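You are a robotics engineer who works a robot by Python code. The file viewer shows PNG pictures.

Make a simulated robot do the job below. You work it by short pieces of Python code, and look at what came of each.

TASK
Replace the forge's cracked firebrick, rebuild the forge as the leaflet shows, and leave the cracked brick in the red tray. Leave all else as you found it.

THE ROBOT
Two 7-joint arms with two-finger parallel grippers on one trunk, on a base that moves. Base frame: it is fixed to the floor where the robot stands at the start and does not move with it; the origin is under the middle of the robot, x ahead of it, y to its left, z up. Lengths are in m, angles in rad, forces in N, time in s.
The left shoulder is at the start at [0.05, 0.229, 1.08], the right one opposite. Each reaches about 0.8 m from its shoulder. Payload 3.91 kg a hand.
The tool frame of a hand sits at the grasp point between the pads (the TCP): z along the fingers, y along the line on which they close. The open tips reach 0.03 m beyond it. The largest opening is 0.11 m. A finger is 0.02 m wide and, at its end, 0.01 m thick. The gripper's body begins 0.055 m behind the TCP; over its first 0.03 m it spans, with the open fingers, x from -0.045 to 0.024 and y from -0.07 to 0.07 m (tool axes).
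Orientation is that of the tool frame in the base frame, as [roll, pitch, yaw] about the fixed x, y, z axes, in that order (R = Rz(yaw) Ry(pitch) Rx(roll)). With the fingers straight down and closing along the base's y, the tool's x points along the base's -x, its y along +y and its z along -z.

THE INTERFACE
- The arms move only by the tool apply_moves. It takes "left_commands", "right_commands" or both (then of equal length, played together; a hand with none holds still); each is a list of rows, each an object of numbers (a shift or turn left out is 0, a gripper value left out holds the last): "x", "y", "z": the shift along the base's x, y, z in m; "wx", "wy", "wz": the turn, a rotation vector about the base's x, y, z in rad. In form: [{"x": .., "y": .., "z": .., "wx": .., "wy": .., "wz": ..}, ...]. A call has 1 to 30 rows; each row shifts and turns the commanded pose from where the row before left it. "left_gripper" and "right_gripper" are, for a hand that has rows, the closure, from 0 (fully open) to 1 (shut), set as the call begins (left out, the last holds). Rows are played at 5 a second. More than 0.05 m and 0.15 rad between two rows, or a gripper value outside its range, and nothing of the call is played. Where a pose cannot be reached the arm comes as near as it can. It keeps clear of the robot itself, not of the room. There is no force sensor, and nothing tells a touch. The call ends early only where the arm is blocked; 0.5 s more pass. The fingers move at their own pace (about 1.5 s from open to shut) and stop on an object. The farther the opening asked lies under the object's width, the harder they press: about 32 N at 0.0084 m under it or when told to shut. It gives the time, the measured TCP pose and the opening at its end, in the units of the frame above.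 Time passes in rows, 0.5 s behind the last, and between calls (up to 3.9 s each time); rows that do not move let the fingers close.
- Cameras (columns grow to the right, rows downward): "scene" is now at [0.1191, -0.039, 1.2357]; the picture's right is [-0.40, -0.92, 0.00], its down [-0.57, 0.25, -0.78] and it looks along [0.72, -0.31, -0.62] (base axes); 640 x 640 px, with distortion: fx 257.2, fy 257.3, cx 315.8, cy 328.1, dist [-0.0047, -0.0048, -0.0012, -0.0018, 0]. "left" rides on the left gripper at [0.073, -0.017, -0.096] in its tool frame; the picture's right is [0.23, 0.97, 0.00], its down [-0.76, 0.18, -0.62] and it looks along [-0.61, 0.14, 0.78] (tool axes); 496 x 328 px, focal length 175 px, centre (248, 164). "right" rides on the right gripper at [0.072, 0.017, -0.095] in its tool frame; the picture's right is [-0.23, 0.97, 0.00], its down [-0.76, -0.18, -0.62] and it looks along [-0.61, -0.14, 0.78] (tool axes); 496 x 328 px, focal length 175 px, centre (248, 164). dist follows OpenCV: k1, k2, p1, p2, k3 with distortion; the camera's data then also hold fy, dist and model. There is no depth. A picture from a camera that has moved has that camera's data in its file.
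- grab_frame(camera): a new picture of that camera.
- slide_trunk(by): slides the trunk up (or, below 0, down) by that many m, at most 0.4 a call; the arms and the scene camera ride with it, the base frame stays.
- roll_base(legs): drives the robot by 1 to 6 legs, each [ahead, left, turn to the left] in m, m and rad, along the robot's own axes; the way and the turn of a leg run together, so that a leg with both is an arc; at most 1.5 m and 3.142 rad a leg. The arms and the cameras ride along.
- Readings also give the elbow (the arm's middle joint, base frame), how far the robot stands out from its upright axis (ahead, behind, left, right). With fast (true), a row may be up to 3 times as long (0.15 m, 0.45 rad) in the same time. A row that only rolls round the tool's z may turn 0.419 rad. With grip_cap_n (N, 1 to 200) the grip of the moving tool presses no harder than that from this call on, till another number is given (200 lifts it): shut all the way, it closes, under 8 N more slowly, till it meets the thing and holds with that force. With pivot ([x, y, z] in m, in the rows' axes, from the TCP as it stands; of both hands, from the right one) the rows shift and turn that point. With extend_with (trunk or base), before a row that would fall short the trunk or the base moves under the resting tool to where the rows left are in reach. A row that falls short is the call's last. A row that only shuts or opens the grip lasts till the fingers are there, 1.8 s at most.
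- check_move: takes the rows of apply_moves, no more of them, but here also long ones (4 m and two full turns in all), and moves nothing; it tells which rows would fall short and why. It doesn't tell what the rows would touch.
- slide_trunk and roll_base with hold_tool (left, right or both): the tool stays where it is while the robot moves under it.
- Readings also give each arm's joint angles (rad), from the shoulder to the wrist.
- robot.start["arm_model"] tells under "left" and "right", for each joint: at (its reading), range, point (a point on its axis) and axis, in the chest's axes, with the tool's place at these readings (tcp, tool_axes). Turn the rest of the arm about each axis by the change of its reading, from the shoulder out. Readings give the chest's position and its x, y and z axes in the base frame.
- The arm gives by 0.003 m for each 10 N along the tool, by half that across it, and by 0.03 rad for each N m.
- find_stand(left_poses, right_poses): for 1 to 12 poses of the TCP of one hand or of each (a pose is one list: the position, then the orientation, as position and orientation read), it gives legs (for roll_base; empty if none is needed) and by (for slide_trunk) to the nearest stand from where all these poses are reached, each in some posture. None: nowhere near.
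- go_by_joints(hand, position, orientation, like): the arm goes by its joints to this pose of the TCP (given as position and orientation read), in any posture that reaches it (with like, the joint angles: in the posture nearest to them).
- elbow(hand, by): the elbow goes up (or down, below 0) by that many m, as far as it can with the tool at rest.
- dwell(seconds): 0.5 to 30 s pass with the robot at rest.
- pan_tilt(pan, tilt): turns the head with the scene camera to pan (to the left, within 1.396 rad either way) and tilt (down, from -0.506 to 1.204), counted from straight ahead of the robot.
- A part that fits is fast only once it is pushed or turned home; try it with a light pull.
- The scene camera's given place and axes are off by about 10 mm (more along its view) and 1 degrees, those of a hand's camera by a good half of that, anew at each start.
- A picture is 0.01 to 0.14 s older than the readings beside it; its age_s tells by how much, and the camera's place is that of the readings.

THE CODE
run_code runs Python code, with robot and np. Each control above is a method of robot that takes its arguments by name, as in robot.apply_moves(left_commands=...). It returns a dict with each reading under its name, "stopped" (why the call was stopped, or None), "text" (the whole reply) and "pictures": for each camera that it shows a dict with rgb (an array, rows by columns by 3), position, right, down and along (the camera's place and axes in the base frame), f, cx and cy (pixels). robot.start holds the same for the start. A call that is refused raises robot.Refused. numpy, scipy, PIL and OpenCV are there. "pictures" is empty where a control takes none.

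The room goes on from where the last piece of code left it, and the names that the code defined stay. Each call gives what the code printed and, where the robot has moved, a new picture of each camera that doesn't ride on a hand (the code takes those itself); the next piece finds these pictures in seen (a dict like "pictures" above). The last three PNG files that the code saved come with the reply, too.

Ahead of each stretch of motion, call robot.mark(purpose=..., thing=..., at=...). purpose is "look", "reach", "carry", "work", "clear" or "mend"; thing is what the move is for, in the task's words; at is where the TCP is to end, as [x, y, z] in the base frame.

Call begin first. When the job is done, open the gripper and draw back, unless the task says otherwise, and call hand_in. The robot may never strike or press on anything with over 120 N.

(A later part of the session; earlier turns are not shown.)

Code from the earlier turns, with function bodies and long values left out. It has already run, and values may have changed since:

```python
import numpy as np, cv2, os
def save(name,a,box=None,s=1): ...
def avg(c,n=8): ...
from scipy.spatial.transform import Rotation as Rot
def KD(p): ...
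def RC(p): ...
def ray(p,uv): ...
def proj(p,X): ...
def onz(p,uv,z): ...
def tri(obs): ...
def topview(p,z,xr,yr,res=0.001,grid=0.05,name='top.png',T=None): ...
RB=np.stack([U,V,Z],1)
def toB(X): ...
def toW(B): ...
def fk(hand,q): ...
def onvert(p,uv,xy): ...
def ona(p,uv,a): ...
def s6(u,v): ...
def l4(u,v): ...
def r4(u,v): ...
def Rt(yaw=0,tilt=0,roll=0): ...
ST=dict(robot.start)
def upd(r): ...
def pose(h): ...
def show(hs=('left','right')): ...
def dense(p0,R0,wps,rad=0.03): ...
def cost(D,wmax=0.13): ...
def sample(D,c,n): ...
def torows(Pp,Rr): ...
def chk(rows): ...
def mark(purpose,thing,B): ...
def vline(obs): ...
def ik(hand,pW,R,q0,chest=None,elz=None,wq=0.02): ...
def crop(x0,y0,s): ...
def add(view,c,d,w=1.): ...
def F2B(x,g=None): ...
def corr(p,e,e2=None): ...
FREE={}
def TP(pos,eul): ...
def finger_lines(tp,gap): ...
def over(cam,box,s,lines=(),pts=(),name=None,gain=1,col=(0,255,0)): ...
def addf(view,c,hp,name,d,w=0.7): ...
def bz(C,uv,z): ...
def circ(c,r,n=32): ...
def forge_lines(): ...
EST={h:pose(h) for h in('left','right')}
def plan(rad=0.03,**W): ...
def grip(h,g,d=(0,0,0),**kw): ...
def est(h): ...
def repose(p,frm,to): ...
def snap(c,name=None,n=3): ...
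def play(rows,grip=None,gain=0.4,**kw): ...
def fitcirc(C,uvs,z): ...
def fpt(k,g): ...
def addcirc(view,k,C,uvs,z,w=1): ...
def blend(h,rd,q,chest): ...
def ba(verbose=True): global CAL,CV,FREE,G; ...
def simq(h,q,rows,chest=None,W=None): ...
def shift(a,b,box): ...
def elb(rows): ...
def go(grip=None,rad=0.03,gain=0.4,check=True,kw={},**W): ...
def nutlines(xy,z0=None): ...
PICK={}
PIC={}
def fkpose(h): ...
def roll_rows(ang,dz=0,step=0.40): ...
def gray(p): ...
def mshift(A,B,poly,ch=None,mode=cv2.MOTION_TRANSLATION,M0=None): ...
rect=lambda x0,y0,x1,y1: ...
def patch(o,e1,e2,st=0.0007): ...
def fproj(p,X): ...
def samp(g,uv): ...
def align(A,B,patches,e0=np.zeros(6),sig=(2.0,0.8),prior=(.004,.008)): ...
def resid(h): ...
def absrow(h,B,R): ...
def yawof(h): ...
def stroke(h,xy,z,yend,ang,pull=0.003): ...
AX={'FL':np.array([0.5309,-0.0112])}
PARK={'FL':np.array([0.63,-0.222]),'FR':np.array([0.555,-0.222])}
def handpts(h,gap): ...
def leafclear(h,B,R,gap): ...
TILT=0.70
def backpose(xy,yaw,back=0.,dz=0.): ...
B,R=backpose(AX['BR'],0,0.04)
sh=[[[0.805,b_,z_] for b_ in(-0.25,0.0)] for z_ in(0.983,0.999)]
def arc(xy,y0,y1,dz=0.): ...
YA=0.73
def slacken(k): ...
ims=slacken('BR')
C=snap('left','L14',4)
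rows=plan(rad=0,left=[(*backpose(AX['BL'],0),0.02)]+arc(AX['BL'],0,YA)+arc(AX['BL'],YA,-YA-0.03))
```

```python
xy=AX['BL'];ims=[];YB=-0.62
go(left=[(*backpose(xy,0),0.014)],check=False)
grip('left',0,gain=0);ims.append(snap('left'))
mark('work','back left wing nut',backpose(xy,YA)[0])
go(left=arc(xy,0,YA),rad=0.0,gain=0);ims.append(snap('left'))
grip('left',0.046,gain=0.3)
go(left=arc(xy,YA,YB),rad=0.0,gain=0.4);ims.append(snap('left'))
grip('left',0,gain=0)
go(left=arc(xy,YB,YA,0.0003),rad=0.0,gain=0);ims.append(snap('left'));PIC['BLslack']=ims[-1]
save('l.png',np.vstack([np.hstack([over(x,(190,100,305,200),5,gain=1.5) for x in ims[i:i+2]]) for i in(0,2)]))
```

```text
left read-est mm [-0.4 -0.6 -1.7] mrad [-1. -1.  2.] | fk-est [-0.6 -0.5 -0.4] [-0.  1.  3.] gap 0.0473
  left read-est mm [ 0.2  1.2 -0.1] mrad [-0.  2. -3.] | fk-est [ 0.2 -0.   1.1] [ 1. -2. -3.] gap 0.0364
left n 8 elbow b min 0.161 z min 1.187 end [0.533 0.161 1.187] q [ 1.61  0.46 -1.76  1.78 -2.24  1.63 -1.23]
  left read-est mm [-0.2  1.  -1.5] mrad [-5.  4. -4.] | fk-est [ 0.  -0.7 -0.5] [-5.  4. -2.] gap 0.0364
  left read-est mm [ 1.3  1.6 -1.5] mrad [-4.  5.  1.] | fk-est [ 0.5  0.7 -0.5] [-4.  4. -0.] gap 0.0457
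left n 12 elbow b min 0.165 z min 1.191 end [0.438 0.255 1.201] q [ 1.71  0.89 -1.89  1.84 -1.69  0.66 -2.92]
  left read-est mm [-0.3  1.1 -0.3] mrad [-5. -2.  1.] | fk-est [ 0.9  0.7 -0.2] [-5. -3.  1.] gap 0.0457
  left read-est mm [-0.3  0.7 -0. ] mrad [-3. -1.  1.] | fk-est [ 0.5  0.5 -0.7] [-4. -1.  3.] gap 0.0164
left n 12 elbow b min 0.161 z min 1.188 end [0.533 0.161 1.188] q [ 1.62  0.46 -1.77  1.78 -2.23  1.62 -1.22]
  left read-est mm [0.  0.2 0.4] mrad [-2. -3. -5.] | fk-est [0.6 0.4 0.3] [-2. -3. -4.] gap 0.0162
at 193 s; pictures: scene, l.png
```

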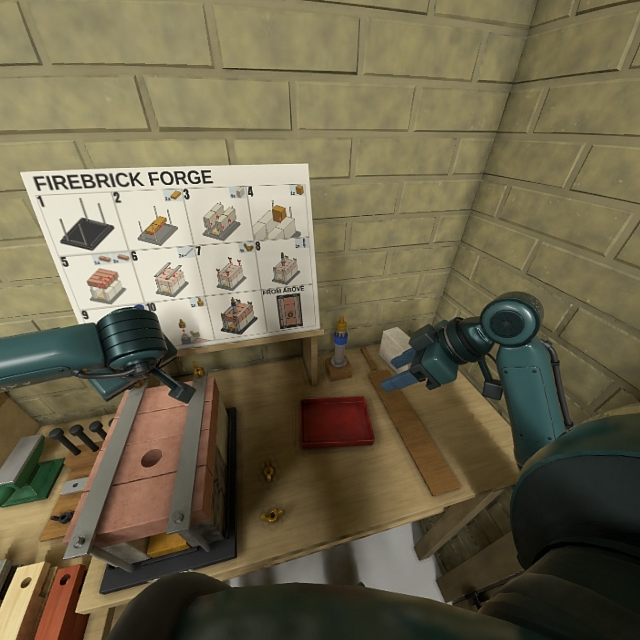

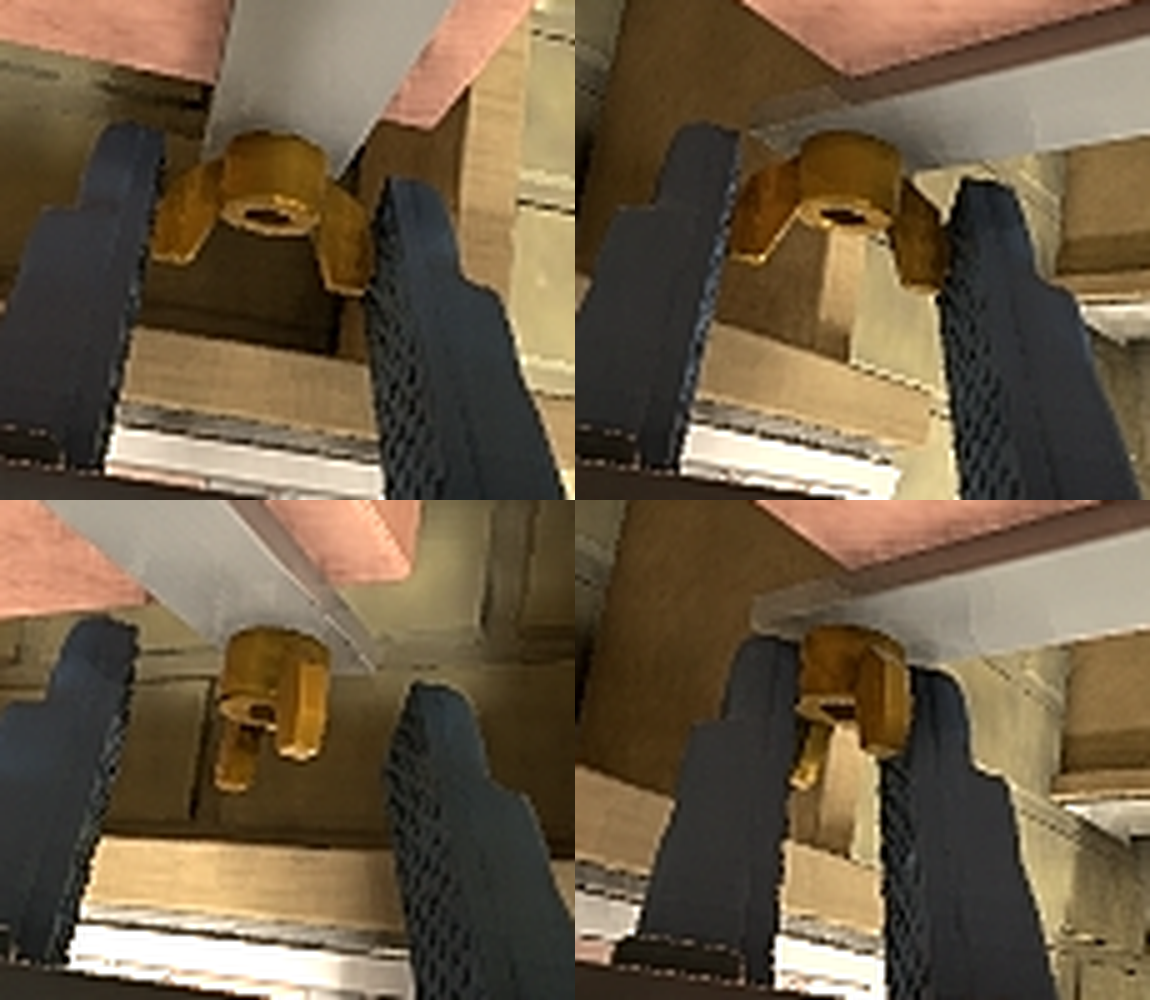

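```python
def barpose(s,phi=0.,th=0.,r=0.208,z=0.9808):
    "hand on bar s, swung by phi about the back rod and tipped by th"
    piv=np.array([*AX['B'+s],G['zr']]);d=AX['F'+s]-AX['B'+s];psi=np.arctan2(-d[1],-d[0])
    Rm=Rot.from_euler('z',psi+phi);Ry=Rot.from_euler('y',th)
    p=piv+Rm.apply(np.array([-0.006,0,0])+Ry.apply([-r+0.006,0,z-G['zr']]))
    return p,Rt(psi+phi,-th)
mark('reach','left clamp bar',barpose('L')[0])
grip('left',0.042,gain=0.3)
B,R=barpose('L')
go(left=[(*backpose(AX['BL'],YA,0.035),0.02),([0.65,-0.02,1.035],Rt(0.25,0.25)),(B+[0,0,0.035],R),(B+[0,0,0.012],R,0.015)],rad=0.02);show(['left'])
C=snap('left','L15',4)
def barlines(s,phi=0.,th=0.):
    piv=np.array([*AX['B'+s],G['zr']]);d=AX['F'+s]-AX['B'+s];psi=np.arctan2(-d[1],-d[0]);Rm=Rot.from_euler('z',psi+phi);Ry=Rot.from_euler('y',th)
    T=lambda X:piv+Rm.apply(np.array([-0.006,0,0])+Ry.apply(np.array(X)+[0.006,0,0]))
    return [T([[0.0127,.0122,.006],[-.255,.0122,.006],[-.255,-.0122,.006],[.0127,-.0122,.006]]),T(circ([-.2424,0,.006],.0052))]
over(C,(180,50,330,200),7,barlines('L')+[circ([*AX['FL'],0.963],0.004)],name='l.png',gain=1.3);
```

```text
left read-est mm [-1.8 -0.3 -0.5] mrad [-5. -0. -5.] | fk-est [-0.7 -0.3  0. ] [-3. -1. -4.] gap 0.0422
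left n 13 elbow b min 0.159 z min 1.187 end [0.432 0.259 1.187] q [ 1.62  0.92 -1.61  2.27 -1.55  1.55 -1.96]
  left read-est mm [0.7 0.8 1.4] mrad [-1. -1. -4.] | fk-est [ 0.   0.  -0.3] [-2. -3. -4.] gap 0.0422
left B [ 0.566  -0.0102  0.9942] z [ 0.001 -0.001 -1.   ] yaw 0.001 gap 0.0422 elbB [0.431 0.261 1.191] q [1.609, 0.92, -1.602, 2.272, -1.555, 1.552, -1.96]
t 196.5 stopped None chest [ 0.2605 -0.2399  1.1809]
at 197 s; pictures: scene, l.png
```

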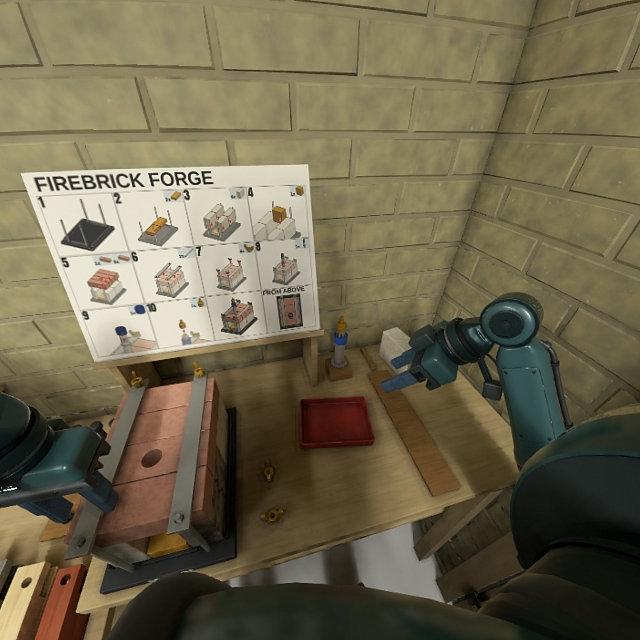

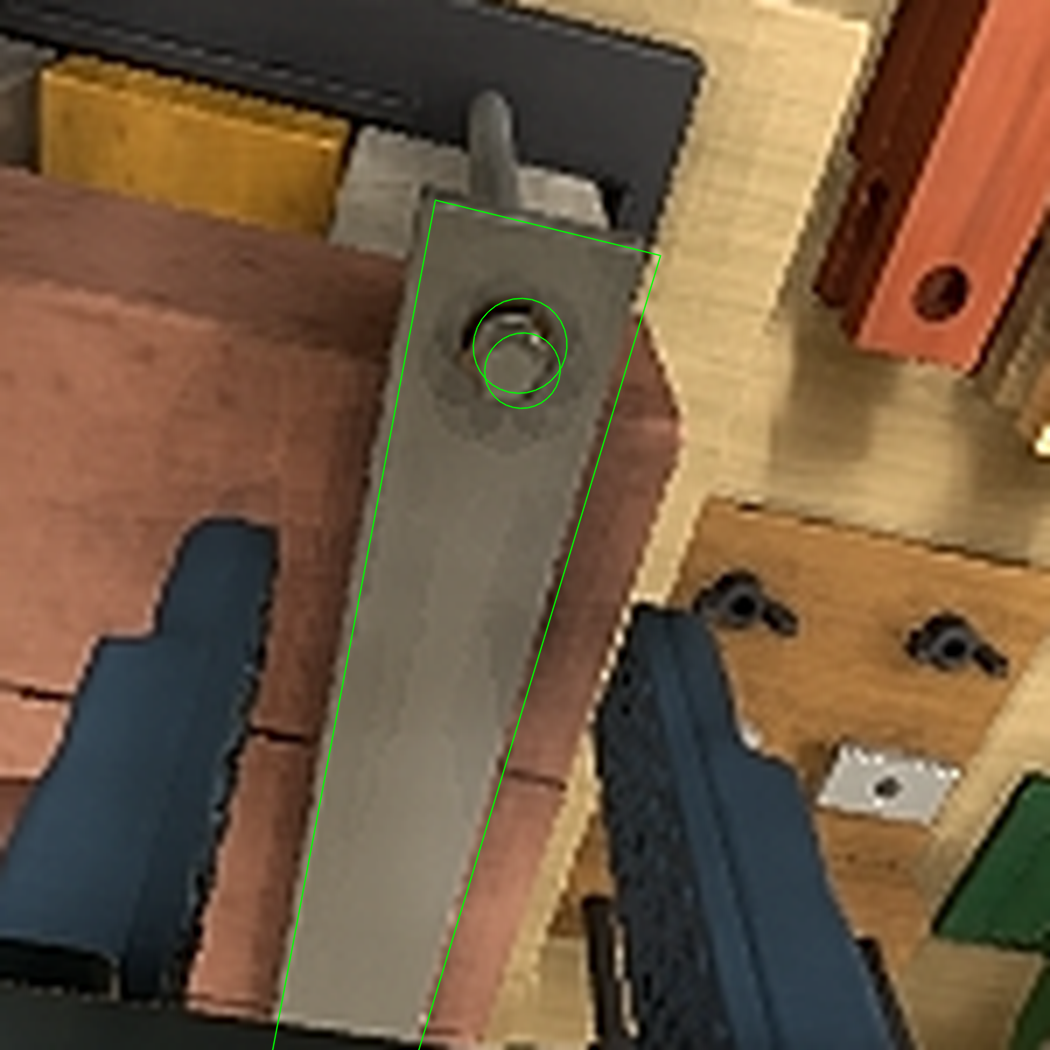

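```python
B,R=barpose('L',z=0.9802);off=np.array([0,-0.0007,0])
go(left=[(B+off,R,0.008)],check=False,gain=0.2)
grip('left',0,gain=0);a=PIC['barL0']=snap('left')
mark('carry','left clamp bar',barpose('L',-0.42)[0])
B,R=barpose('L',0,0.025,z=0.9802)
go(left=[(B+off,R,0.003)],check=False,gain=0);b=snap('left')
save('l.png',np.hstack([over(x,(205,60,305,180),7,gain=1.4) for x in(a,b)]))
```

```text
left read-est mm [0.3 0.5 1. ] mrad [-2. -1. -0.] | fk-est [ 0.3 -0.4 -0.3] [-2. -1. -3.] gap 0.0421
  left read-est mm [0.1 0.7 1. ] mrad [-0.  1.  2.] | fk-est [ 0.1 -0.1  0.3] [ 0.  0. -0.] gap 0.0245
  left read-est mm [-0.   0.7 -0.5] mrad [ 1. -6. -0.] | fk-est [ 0.2 -0.1 -1.5] [ 2. -4.  1.] gap 0.0245
at 200 s; pictures: scene, l.png
```

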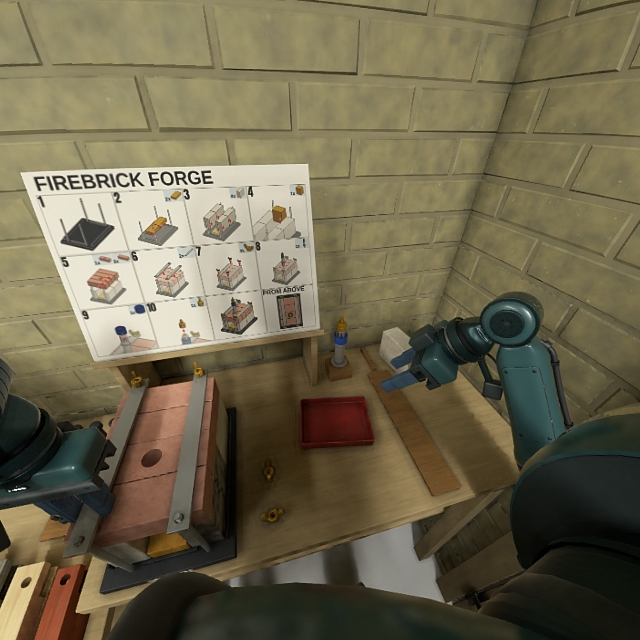

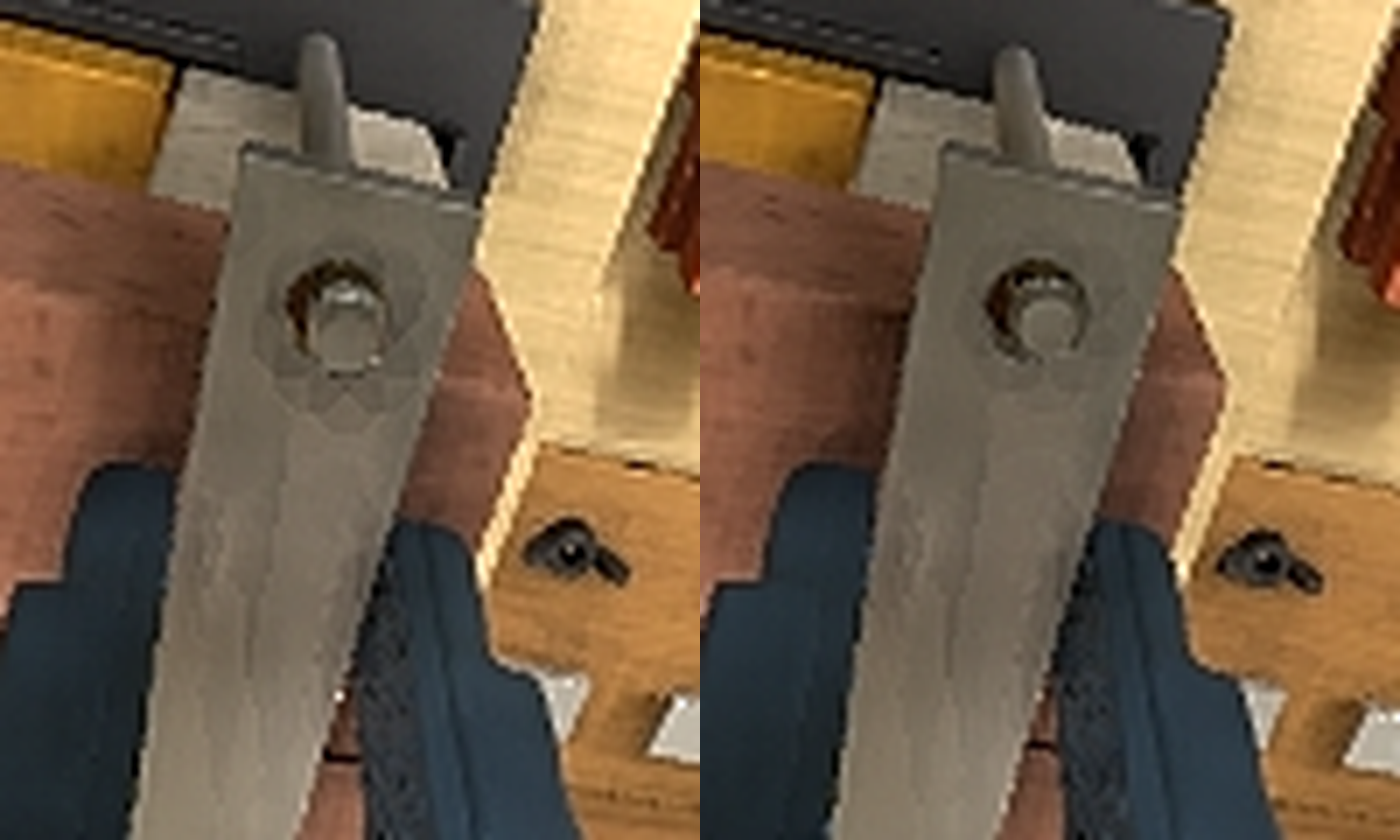

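```python
B,R=barpose('L',0,0.078,z=0.9802)
go(left=[(B+off,R,0.005)],check=False,gain=0);b=snap('left')
S=snap('scene')
save('l.png',np.hstack([over(b,(205,60,305,180),7,gain=1.4),over(S,(45,490,115,574),10,gain=1.5)]))
```

```text
left read-est mm [-0.8 -0.2 -1.4] mrad [ 3. -4.  0.] | fk-est [-0.2 -0.1 -1.7] [ 3. -1. -1.] gap 0.0245
at 201 s; pictures: scene, l.png
```

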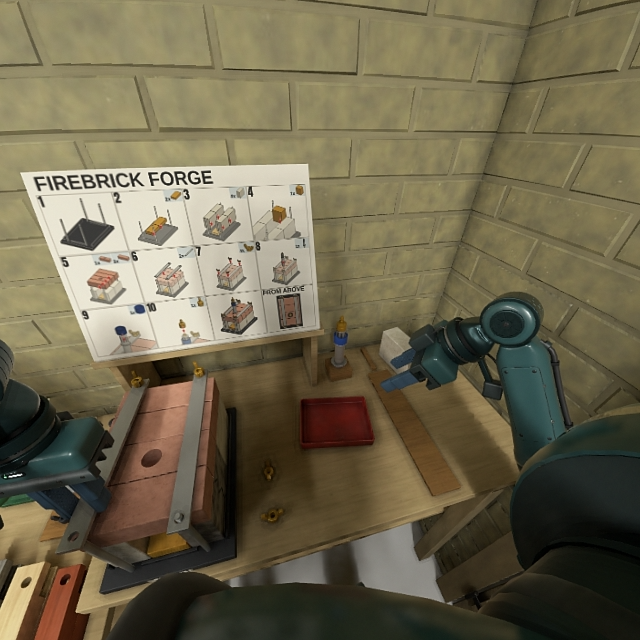

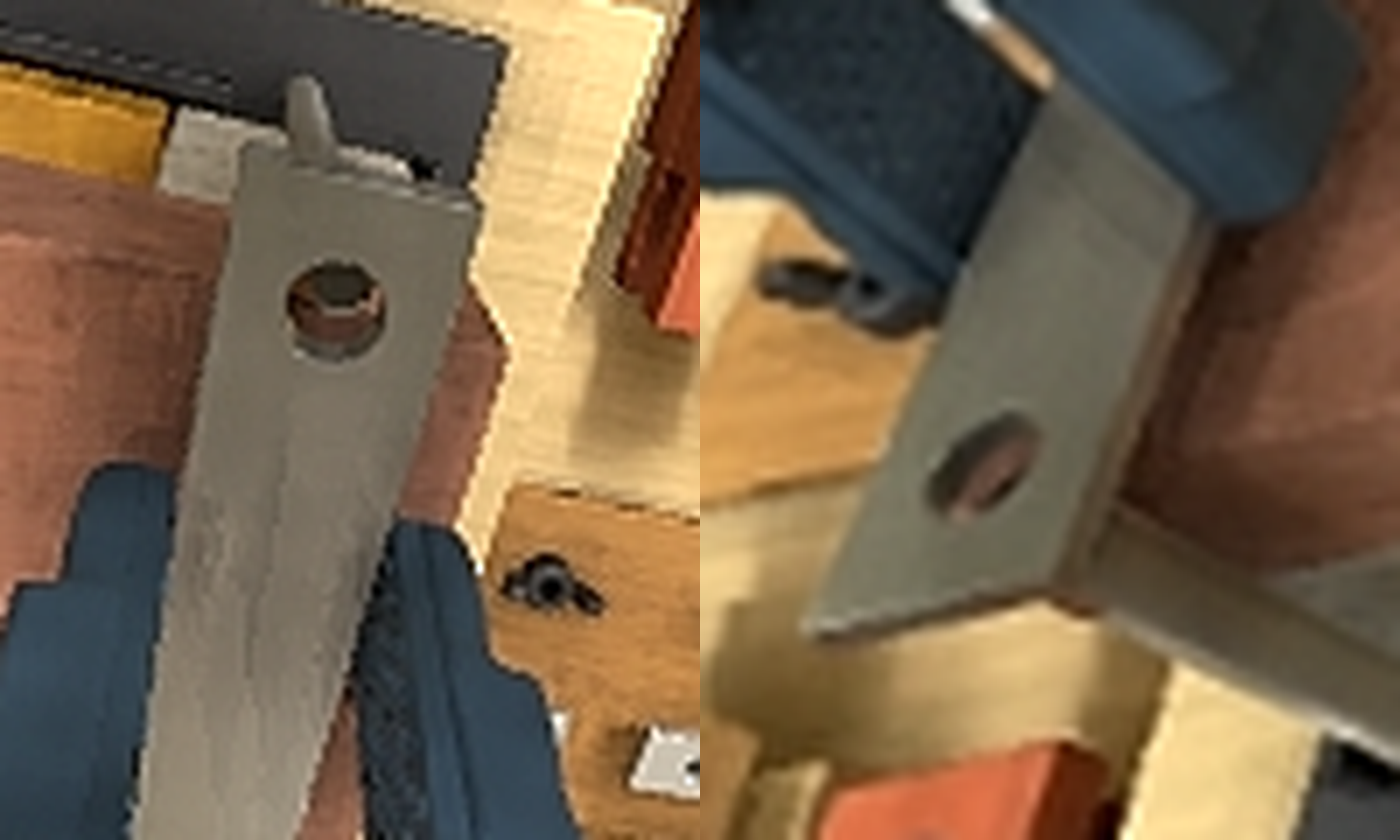

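```python
PHI={'L':-0.43,'R':0.57}
def swing(s,phis,ths,off=np.zeros(3),v=0.015): return [(barpose(s,p,t,z=0.9802)[0]+off,barpose(s,p,t)[1],v) for p,t in zip(phis,ths)]
go(left=swing('L',[-0.06,-0.12,-0.2,-0.28,-0.36,-0.43],[0.078,0.075,0.045,0.02,0.008,0.0],off),rad=0.005,gain=0);show(['left'])
a=snap('left');BARP={'L':(est('left'),EST['left'][1])}
mark('clear','left clamp bar',est('left')+[0,0,0.05])
grip('left',0.042,gain=0.3);b=PIC['barLout']=snap('left')
save('l.png',np.hstack([over(x,(150,40,330,210),4,barlines('L',-0.43),gain=1.3) for x in(a,b)]))
```

```text
left n 8 elbow b min 0.255 z min 1.182 end [0.371 0.287 1.182] q [ 1.6   1.14 -1.64  2.16 -1.59  1.53 -2.71]
  left read-est mm [ 0.5 -0.6 -0.1] mrad [ 3.  4. -1.] | fk-est [ 0.8  0.2 -0.5] [ 1.  3. -0.] gap 0.0245
left B [0.5843 0.0745 0.9801] z [-0.004  0.003 -1.   ] yaw -0.426 gap 0.0245 elbB [0.371 0.291 1.182] q [1.585, 1.133, -1.621, 2.155, -1.585, 1.539, -2.716]
t 202.7 stopped None chest [ 0.2618 -0.2405  1.1799]
  left read-est mm [ 1.1  1.6 -1.8] mrad [ 3.  4. -1.] | fk-est [ 0.4  0.6 -1.8] [ 2.  5. -0.] gap 0.0417
at 204 s; pictures: scene, l.png
```

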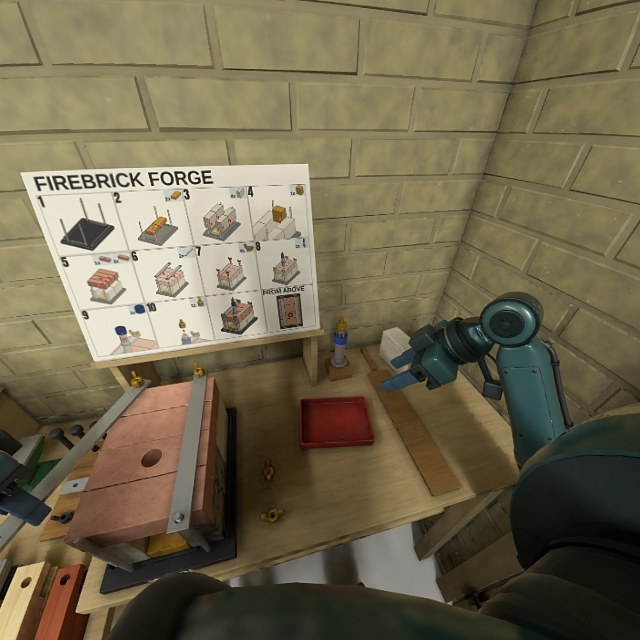

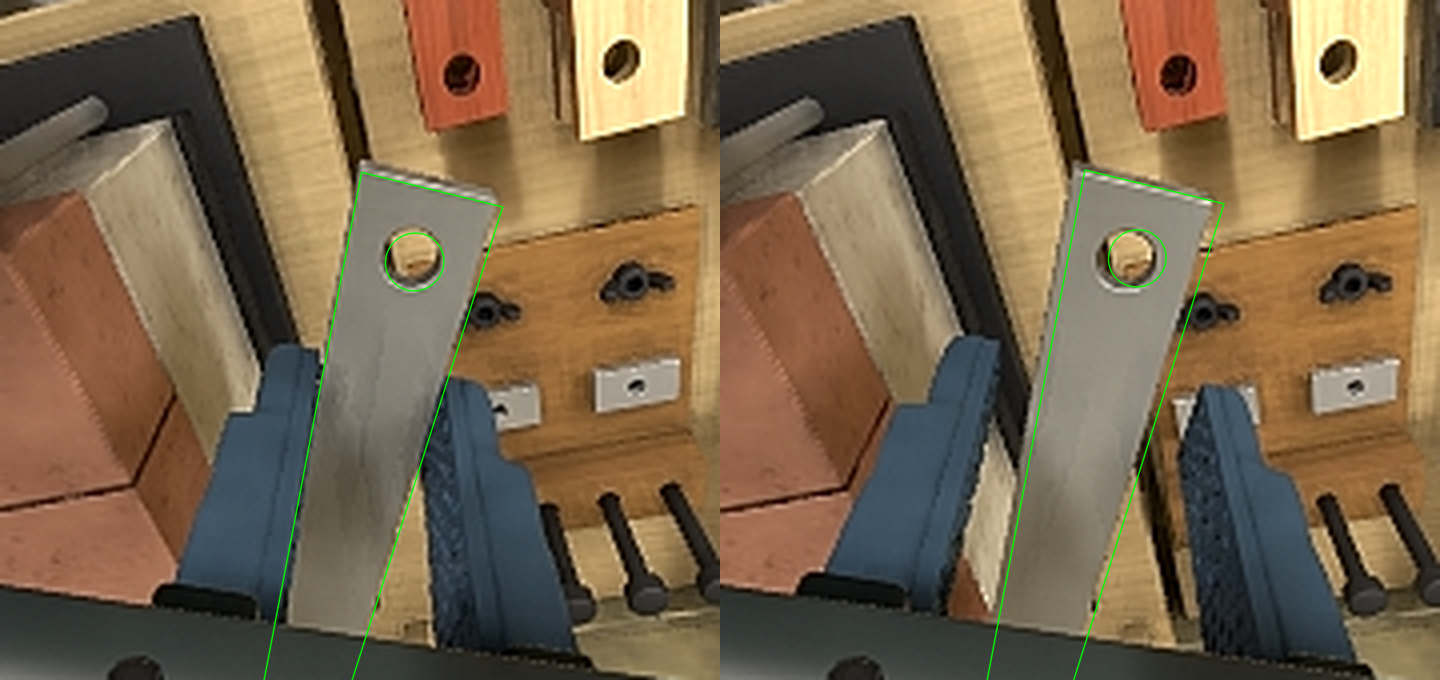

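```python
B,R=barpose('R',z=0.9802)
mark('reach','right clamp bar',B)
go(left=[(est('left')+[0,0,0.04],None,0.025),(B+[0,0,0.04],R),(B+[0,0,0.010],R,0.015)],rad=0.025);show(['left'])
C=snap('left','L16',4)
over(C,(180,50,330,200),6,barlines('R')+[circ([*AX['FR'],0.963],0.004)],name='l.png',gain=1.3);
```

```text
left n 10 elbow b min 0.177 z min 1.182 end [0.521 0.177 1.193] q [ 1.62  0.53 -1.62  2.19 -1.54  1.52 -1.65]
  left read-est mm [0.4 0.9 1. ] mrad [-2.  1.  2.] | fk-est [ 0.7 -0.9 -0.8] [-2.  3.  4.] gap 0.0417
left B [ 0.5665 -0.1192  0.9912] z [-0.001 -0.002 -1.   ] yaw 0.007 gap 0.0417 elbB [0.521 0.176 1.198] q [1.635, 0.522, -1.635, 2.183, -1.541, 1.511, -1.646]
t 205.8 stopped None chest [ 0.2614 -0.2411  1.1809]
at 206 s; pictures: scene, l.png
```

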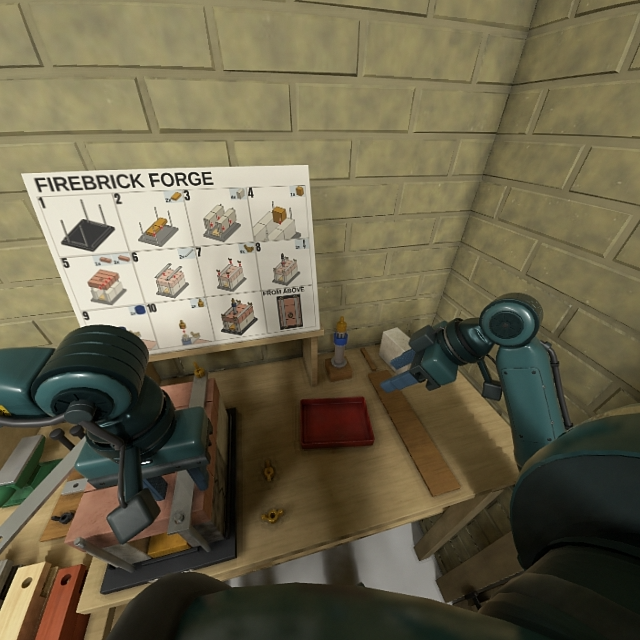

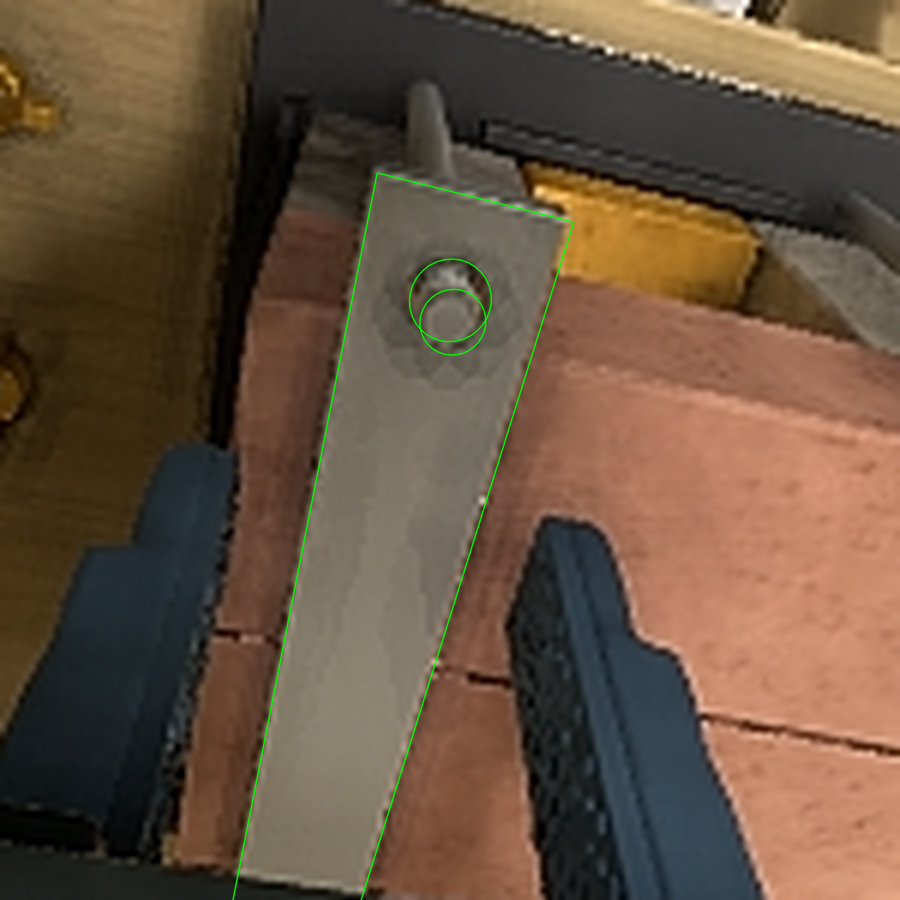

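```python
offR=np.array([0,-0.0002,0])
go(left=[(B+offR,R,0.008)],check=False,gain=0.2)
grip('left',0,gain=0);a=PIC['barR0']=snap('left')
mark('carry','right clamp bar',barpose('R',0.57)[0])
go(left=swing('R',[0,0],[0.04,0.078],offR,0.005),check=False,gain=0);b=snap('left')
save('l.png',np.hstack([over(x,(205,60,305,180),6,gain=1.4) for x in(a,b)]))
```

```text
left read-est mm [-0.3  1.6  0.6] mrad [-0.  1. -0.] | fk-est [-0.9  0.1 -1. ] [-1.  2.  3.] gap 0.0417
  left read-est mm [-0.2  1.6  0.7] mrad [-0.  1. -1.] | fk-est [-0.8 -0.  -0.9] [-1.  2.  2.] gap 0.0246
  left read-est mm [ 0.8 -0.1 -0.1] mrad [2. 3. 3.] | fk-est [-0.3 -0.7 -1.4] [3. 2. 1.] gap 0.0246
at 209 s; pictures: scene, l.png
```

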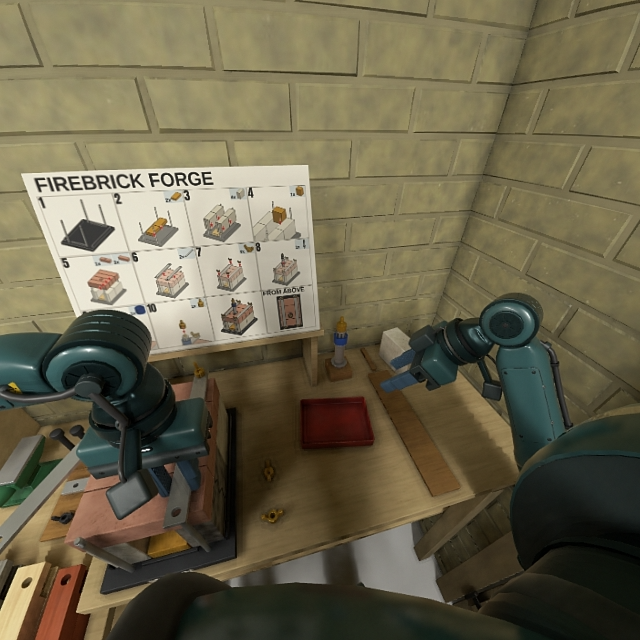

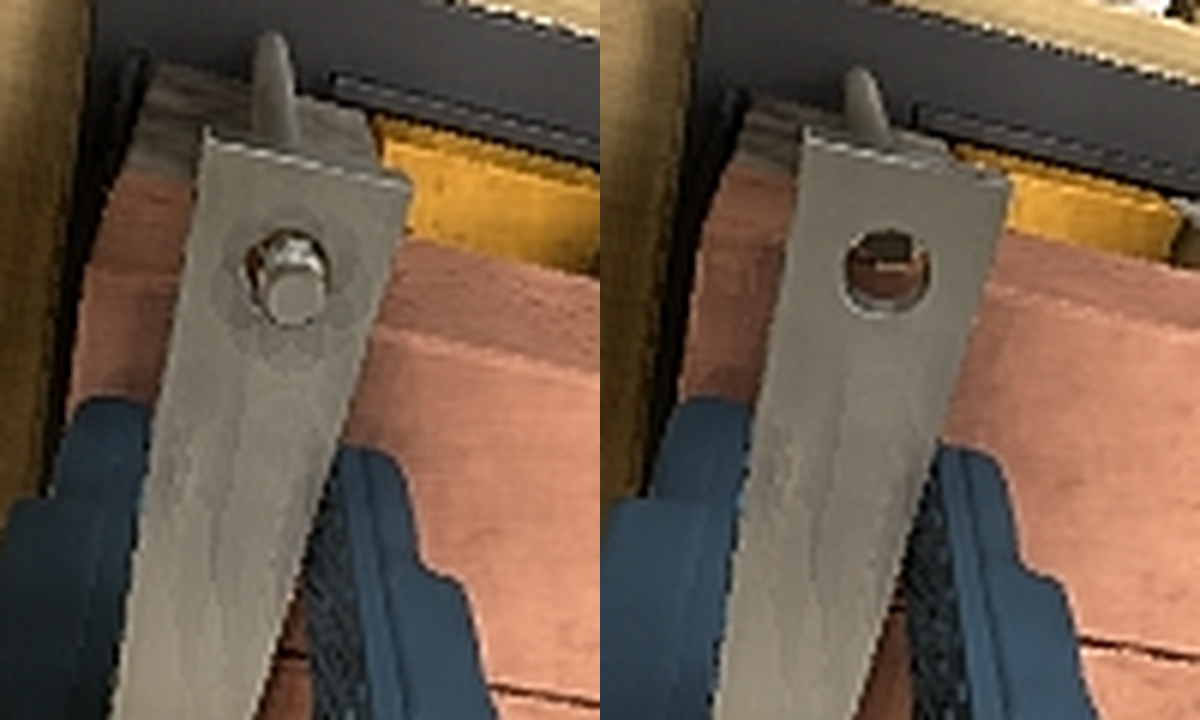

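```python
go(left=swing('R',[0.06,0.12,0.2,0.28,0.38,0.48,0.57],[0.078,0.075,0.045,0.02,0.008,0.0,0.0],offR),rad=0.005,gain=0);show(['left'])
a=snap('left');BARP['R']=(est('left'),EST['left'][1])
mark('clear','right clamp bar',est('left')+[0,0,0.04])
grip('left',0.042,gain=0.3);b=PIC['barRout']=snap('left')
HOLE=np.array([0.6240,-0.0648]);PSI=0.005
B2=np.array([HOLE[0]+0.0002,HOLE[1]-0.0444,0.9583])
mark('reach','roof brick with the burner hole',B2)
go(left=[(est('left')+[0,0,0.035],None,0.025),(B2+[0,0,0.052],Rt(PSI)),(B2+[0,0,0.030],Rt(PSI),0.015)],rad=0.02,grip=dict(left=0.079));show(['left'])
C=snap('left','L17',5)
save('l.png',np.hstack([over(x,(150,40,330,210),4,barlines('R',0.57),gain=1.3) for x in(a,b)]))
def foot(h,z,gap=None):
    p,R=EST[h];gap=gap or ST[h+'_finger_gap'];o=[]
    for s in(1,-1):
        X=toB(p+R.apply([[x,s*(gap/2+y),0.03] for x,y in[(.01,0),(.01,.01),(-.01,.01),(-.01,0),(.01,0)]]));X[:,2]=z;o.append(X)
    return o
over(C,(130,20,400,200),5,[circ([*HOLE,G['zr']],0.014)]+foot('left',G['zr']),name='l2.png',gain=1.3);
```

```text
left n 10 elbow b min 0.065 z min 1.192 end [0.573 0.065 1.192] q [ 1.62  0.13 -1.65  1.85 -1.54  1.49 -1.02]
  left read-est mm [-0.6 -0.9  0.6] mrad [ 0.  0. -3.] | fk-est [-0.1 -0.4 -1.4] [ 2. -1. -4.] gap 0.0246
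left B [ 0.5991 -0.2332  0.9808] z [-0.  0. -1.] yaw 0.573 gap 0.0246 elbB [0.571 0.065 1.196] q [1.625, 0.126, -1.655, 1.852, -1.541, 1.484, -1.019]
t 211.3 stopped None chest [ 0.2616 -0.2412  1.1812]
  left read-est mm [-0.4 -0.9  0.7] mrad [ 0.  0. -3.] | fk-est [ 0.1 -0.8 -1.9] [-0.  1. -2.] gap 0.0414
left n 9 elbow b min 0.065 z min 1.190 end [0.524 0.173 1.19 ] q [ 1.62  0.51 -1.63  1.98 -1.55  1.52 -1.84]
  left read-est mm [ 0.2 -1.   0.3] mrad [ 1. -1.  2.] | fk-est [ 0.  -0.4 -1.4] [1. 3. 2.] gap 0.0787
left B [ 0.6244 -0.1102  0.9886] z [ 0.001  0.001 -1.   ] yaw 0.007 gap 0.0787 elbB [0.525 0.173 1.188] q [1.607, 0.511, -1.62, 1.981, -1.552, 1.531, -1.838]
t 214.0 stopped None chest [ 0.2614 -0.2412  1.1813]
at 214 s; pictures: scene, l.png, l2.png
```

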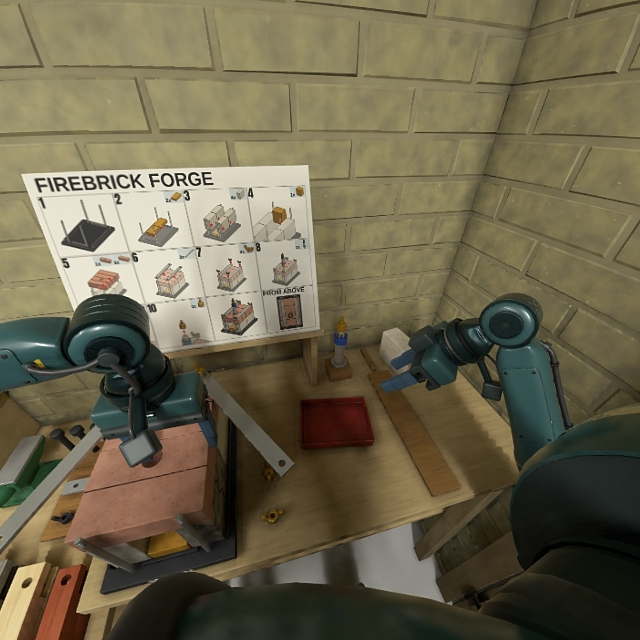

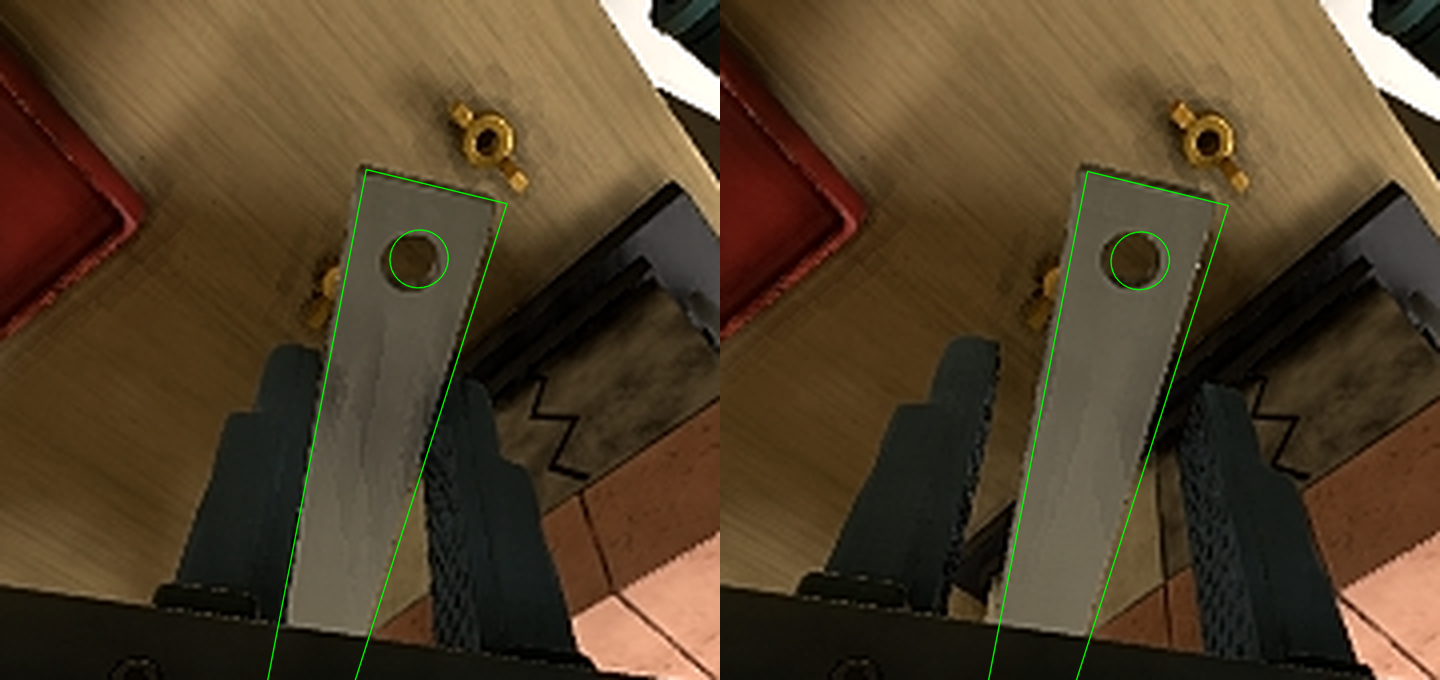

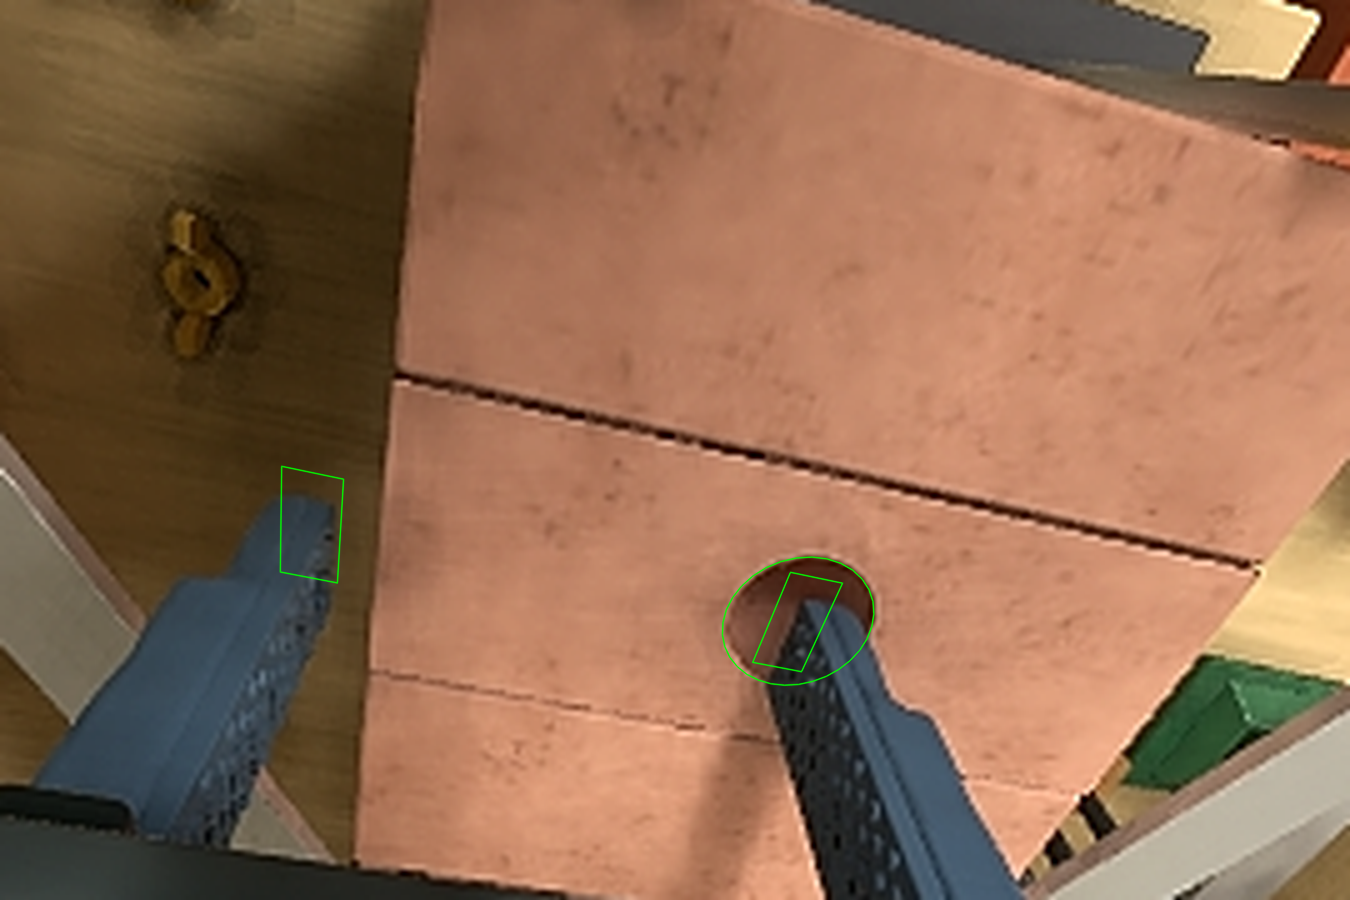

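```python
c=crop(130,20,5);J1=[bz(C,c(*x),G['zr']) for x in[(398,375),(1256,569)]];J2=[bz(C,c(*x),G['zr']) for x in[(370,671),(1080,797)]];print(J1,J2)
print('yaw',[np.arctan2(-(J[1]-J[0])[0],(J[1]-J[0])[1]) for J in(J1,J2)])
go(left=[(B2,Rt(PSI),0.008)],check=False,gain=0.3);a=PIC['b2open']=snap('left')
grip('left',0,gain=0);b=PIC['b2grip']=snap('left','L18',5);PICK['b2']=(est('left'),EST['left'][1]);print(PICK['b2'][0])
mark('carry','roof brick with the burner hole',[0.565,-0.42,0.85])
go(left=[(est('left')+[0,0,0.02],None,0.006)],check=False,gain=0);c_=snap('left')
save('l.png',np.vstack([over(x,(130,20,420,200),3.5,gain=1.3) for x in(b,c_)]))
```

```text
[array([ 0.5955, -0.1417,  0.9493]), array([0.5944, 0.011 , 0.9493])] [array([ 0.6526, -0.1415,  0.9493]), array([0.6516, 0.012 , 0.9493])]
yaw [np.float64(0.0071766505659600745), np.float64(0.006373254231360066)]
  left read-est mm [-0.5  0.5  1. ] mrad [ 1. -1.  2.] | fk-est [-0.4 -0.4 -0.6] [-1.  1.  3.] gap 0.0787
  left read-est mm [-0.4  0.6  1.1] mrad [ 1. -1.  2.] | fk-est [-0.3 -0.3 -0.6] [-1.  1.  2.] gap 0.0651
[ 0.6241 -0.1092  0.9583]
  left read-est mm [-0.7  0.2 -1.1] mrad [-5.  1. -0.] | fk-est [ 0.1 -0.3 -2.3] [-5.  1.  2.] gap 0.0651
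at 218 s; pictures: scene, l.png
```

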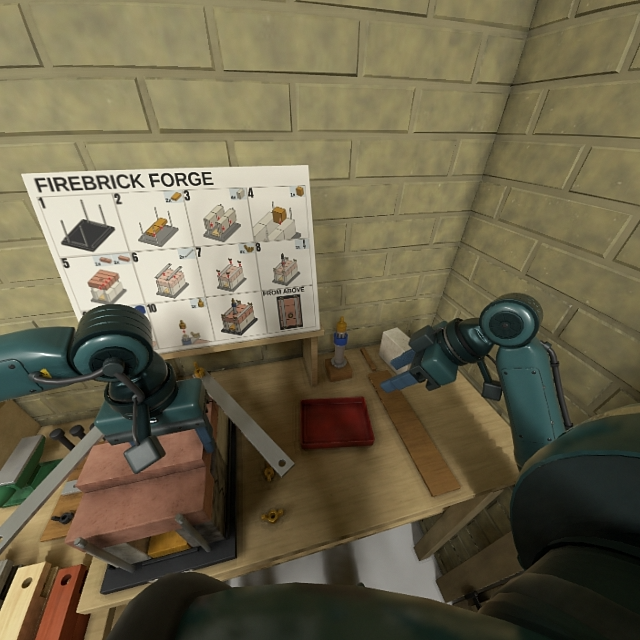

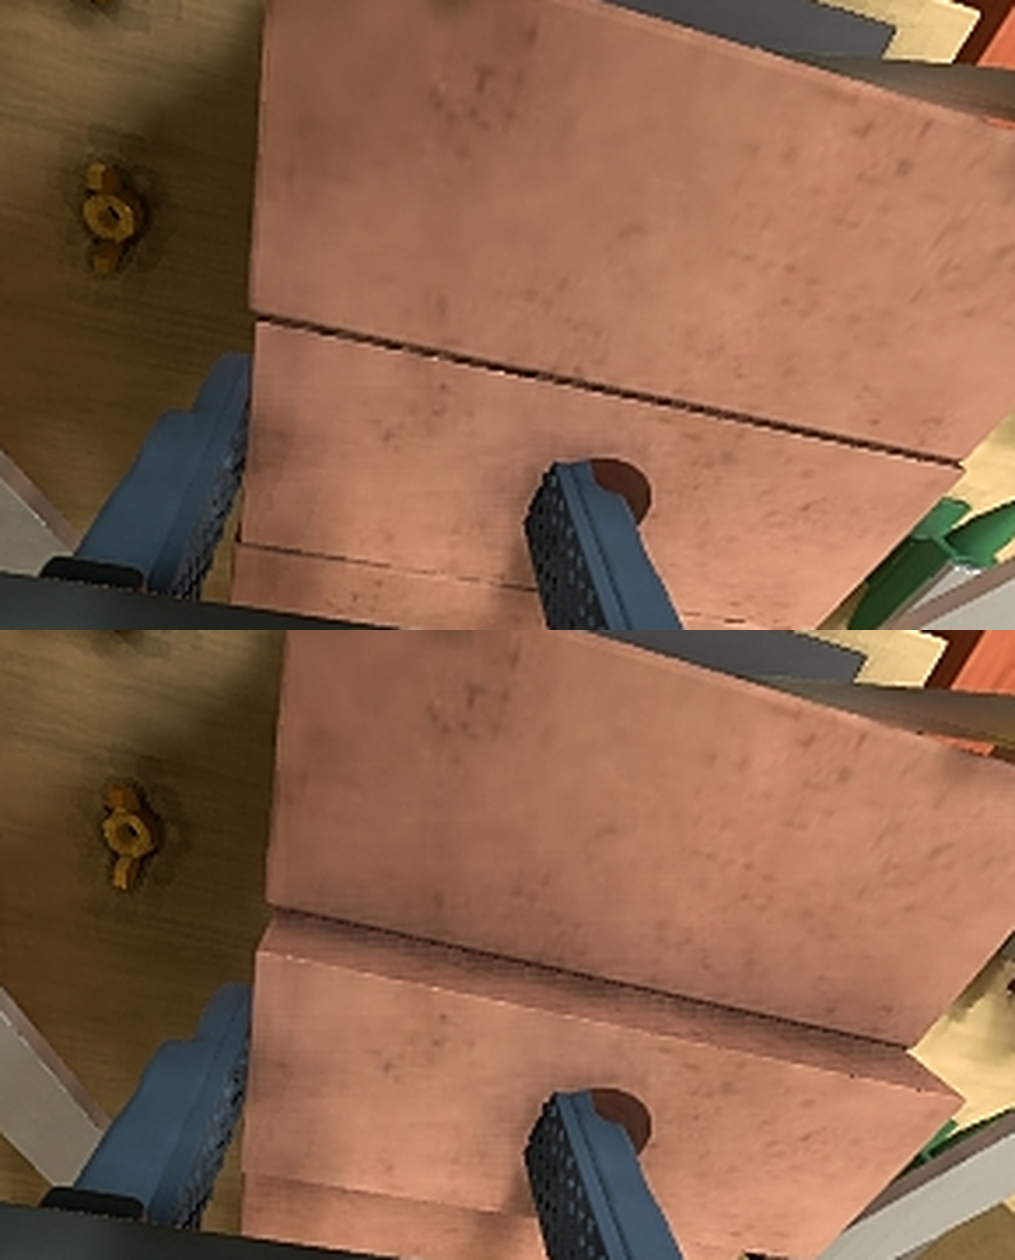

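```python
R_=snap('right','R11',4)
c=crop(0,0,2.5)
FREE.update(spD=np.array([.785,-.594,.89]),spE=np.array([.796,-.643,.89]),spF=np.array([.785,-.594,.8]),spG=np.array([.796,-.643,.8]))
add('S3',crop(290,315,8),dict(spD=(966,334),spE=(1091,292),spF=(916,522),spG=(1025,478)))
over(R_,(0,10,130,160),8,pts=[FREE[k] for k in('spA','spB','spC','spD','spE','spF','spG')],name='r.png',gain=1.4)
STK=np.array([0.562,-0.375]);SPH=np.array([0.835,-0.608,0.945])
rowsR=plan(right=[([0.75,-0.55,0.975],Rt(0.5,0.35)),(SPH,Rt(0.2))]);elb(rowsR);print(chk(rowsR))
e=est('left')
wl=[(e+[0,0,0.065],None,0.014),([0.63,-0.22,1.05],Rt(1.7)),([0.58,-0.32,1.045],Rt(np.pi)),([STK[0],STK[1]+0.046,1.02],Rt(np.pi)),([STK[0],STK[1]+0.046,0.87],Rt(np.pi),0.03)]
rowsL=plan(left=wl);elb(rowsL);print(chk(rowsL))
```

```text
right n 9 elbow b min -0.644 z min 0.914 end [ 0.555 -0.632  1.023] q [ 0.75  0.74 -0.21  1.3   0.75 -1.99 -0.07]
every row is in reach
left n 36 elbow b min -0.060 z min 1.183 end [ 0.577 -0.06   1.187] q [ 1.63 -0.28 -2.    1.61 -1.53  1.13  1.7 ]
every row is in reach
at 218 s; pictures: scene, r.png
```

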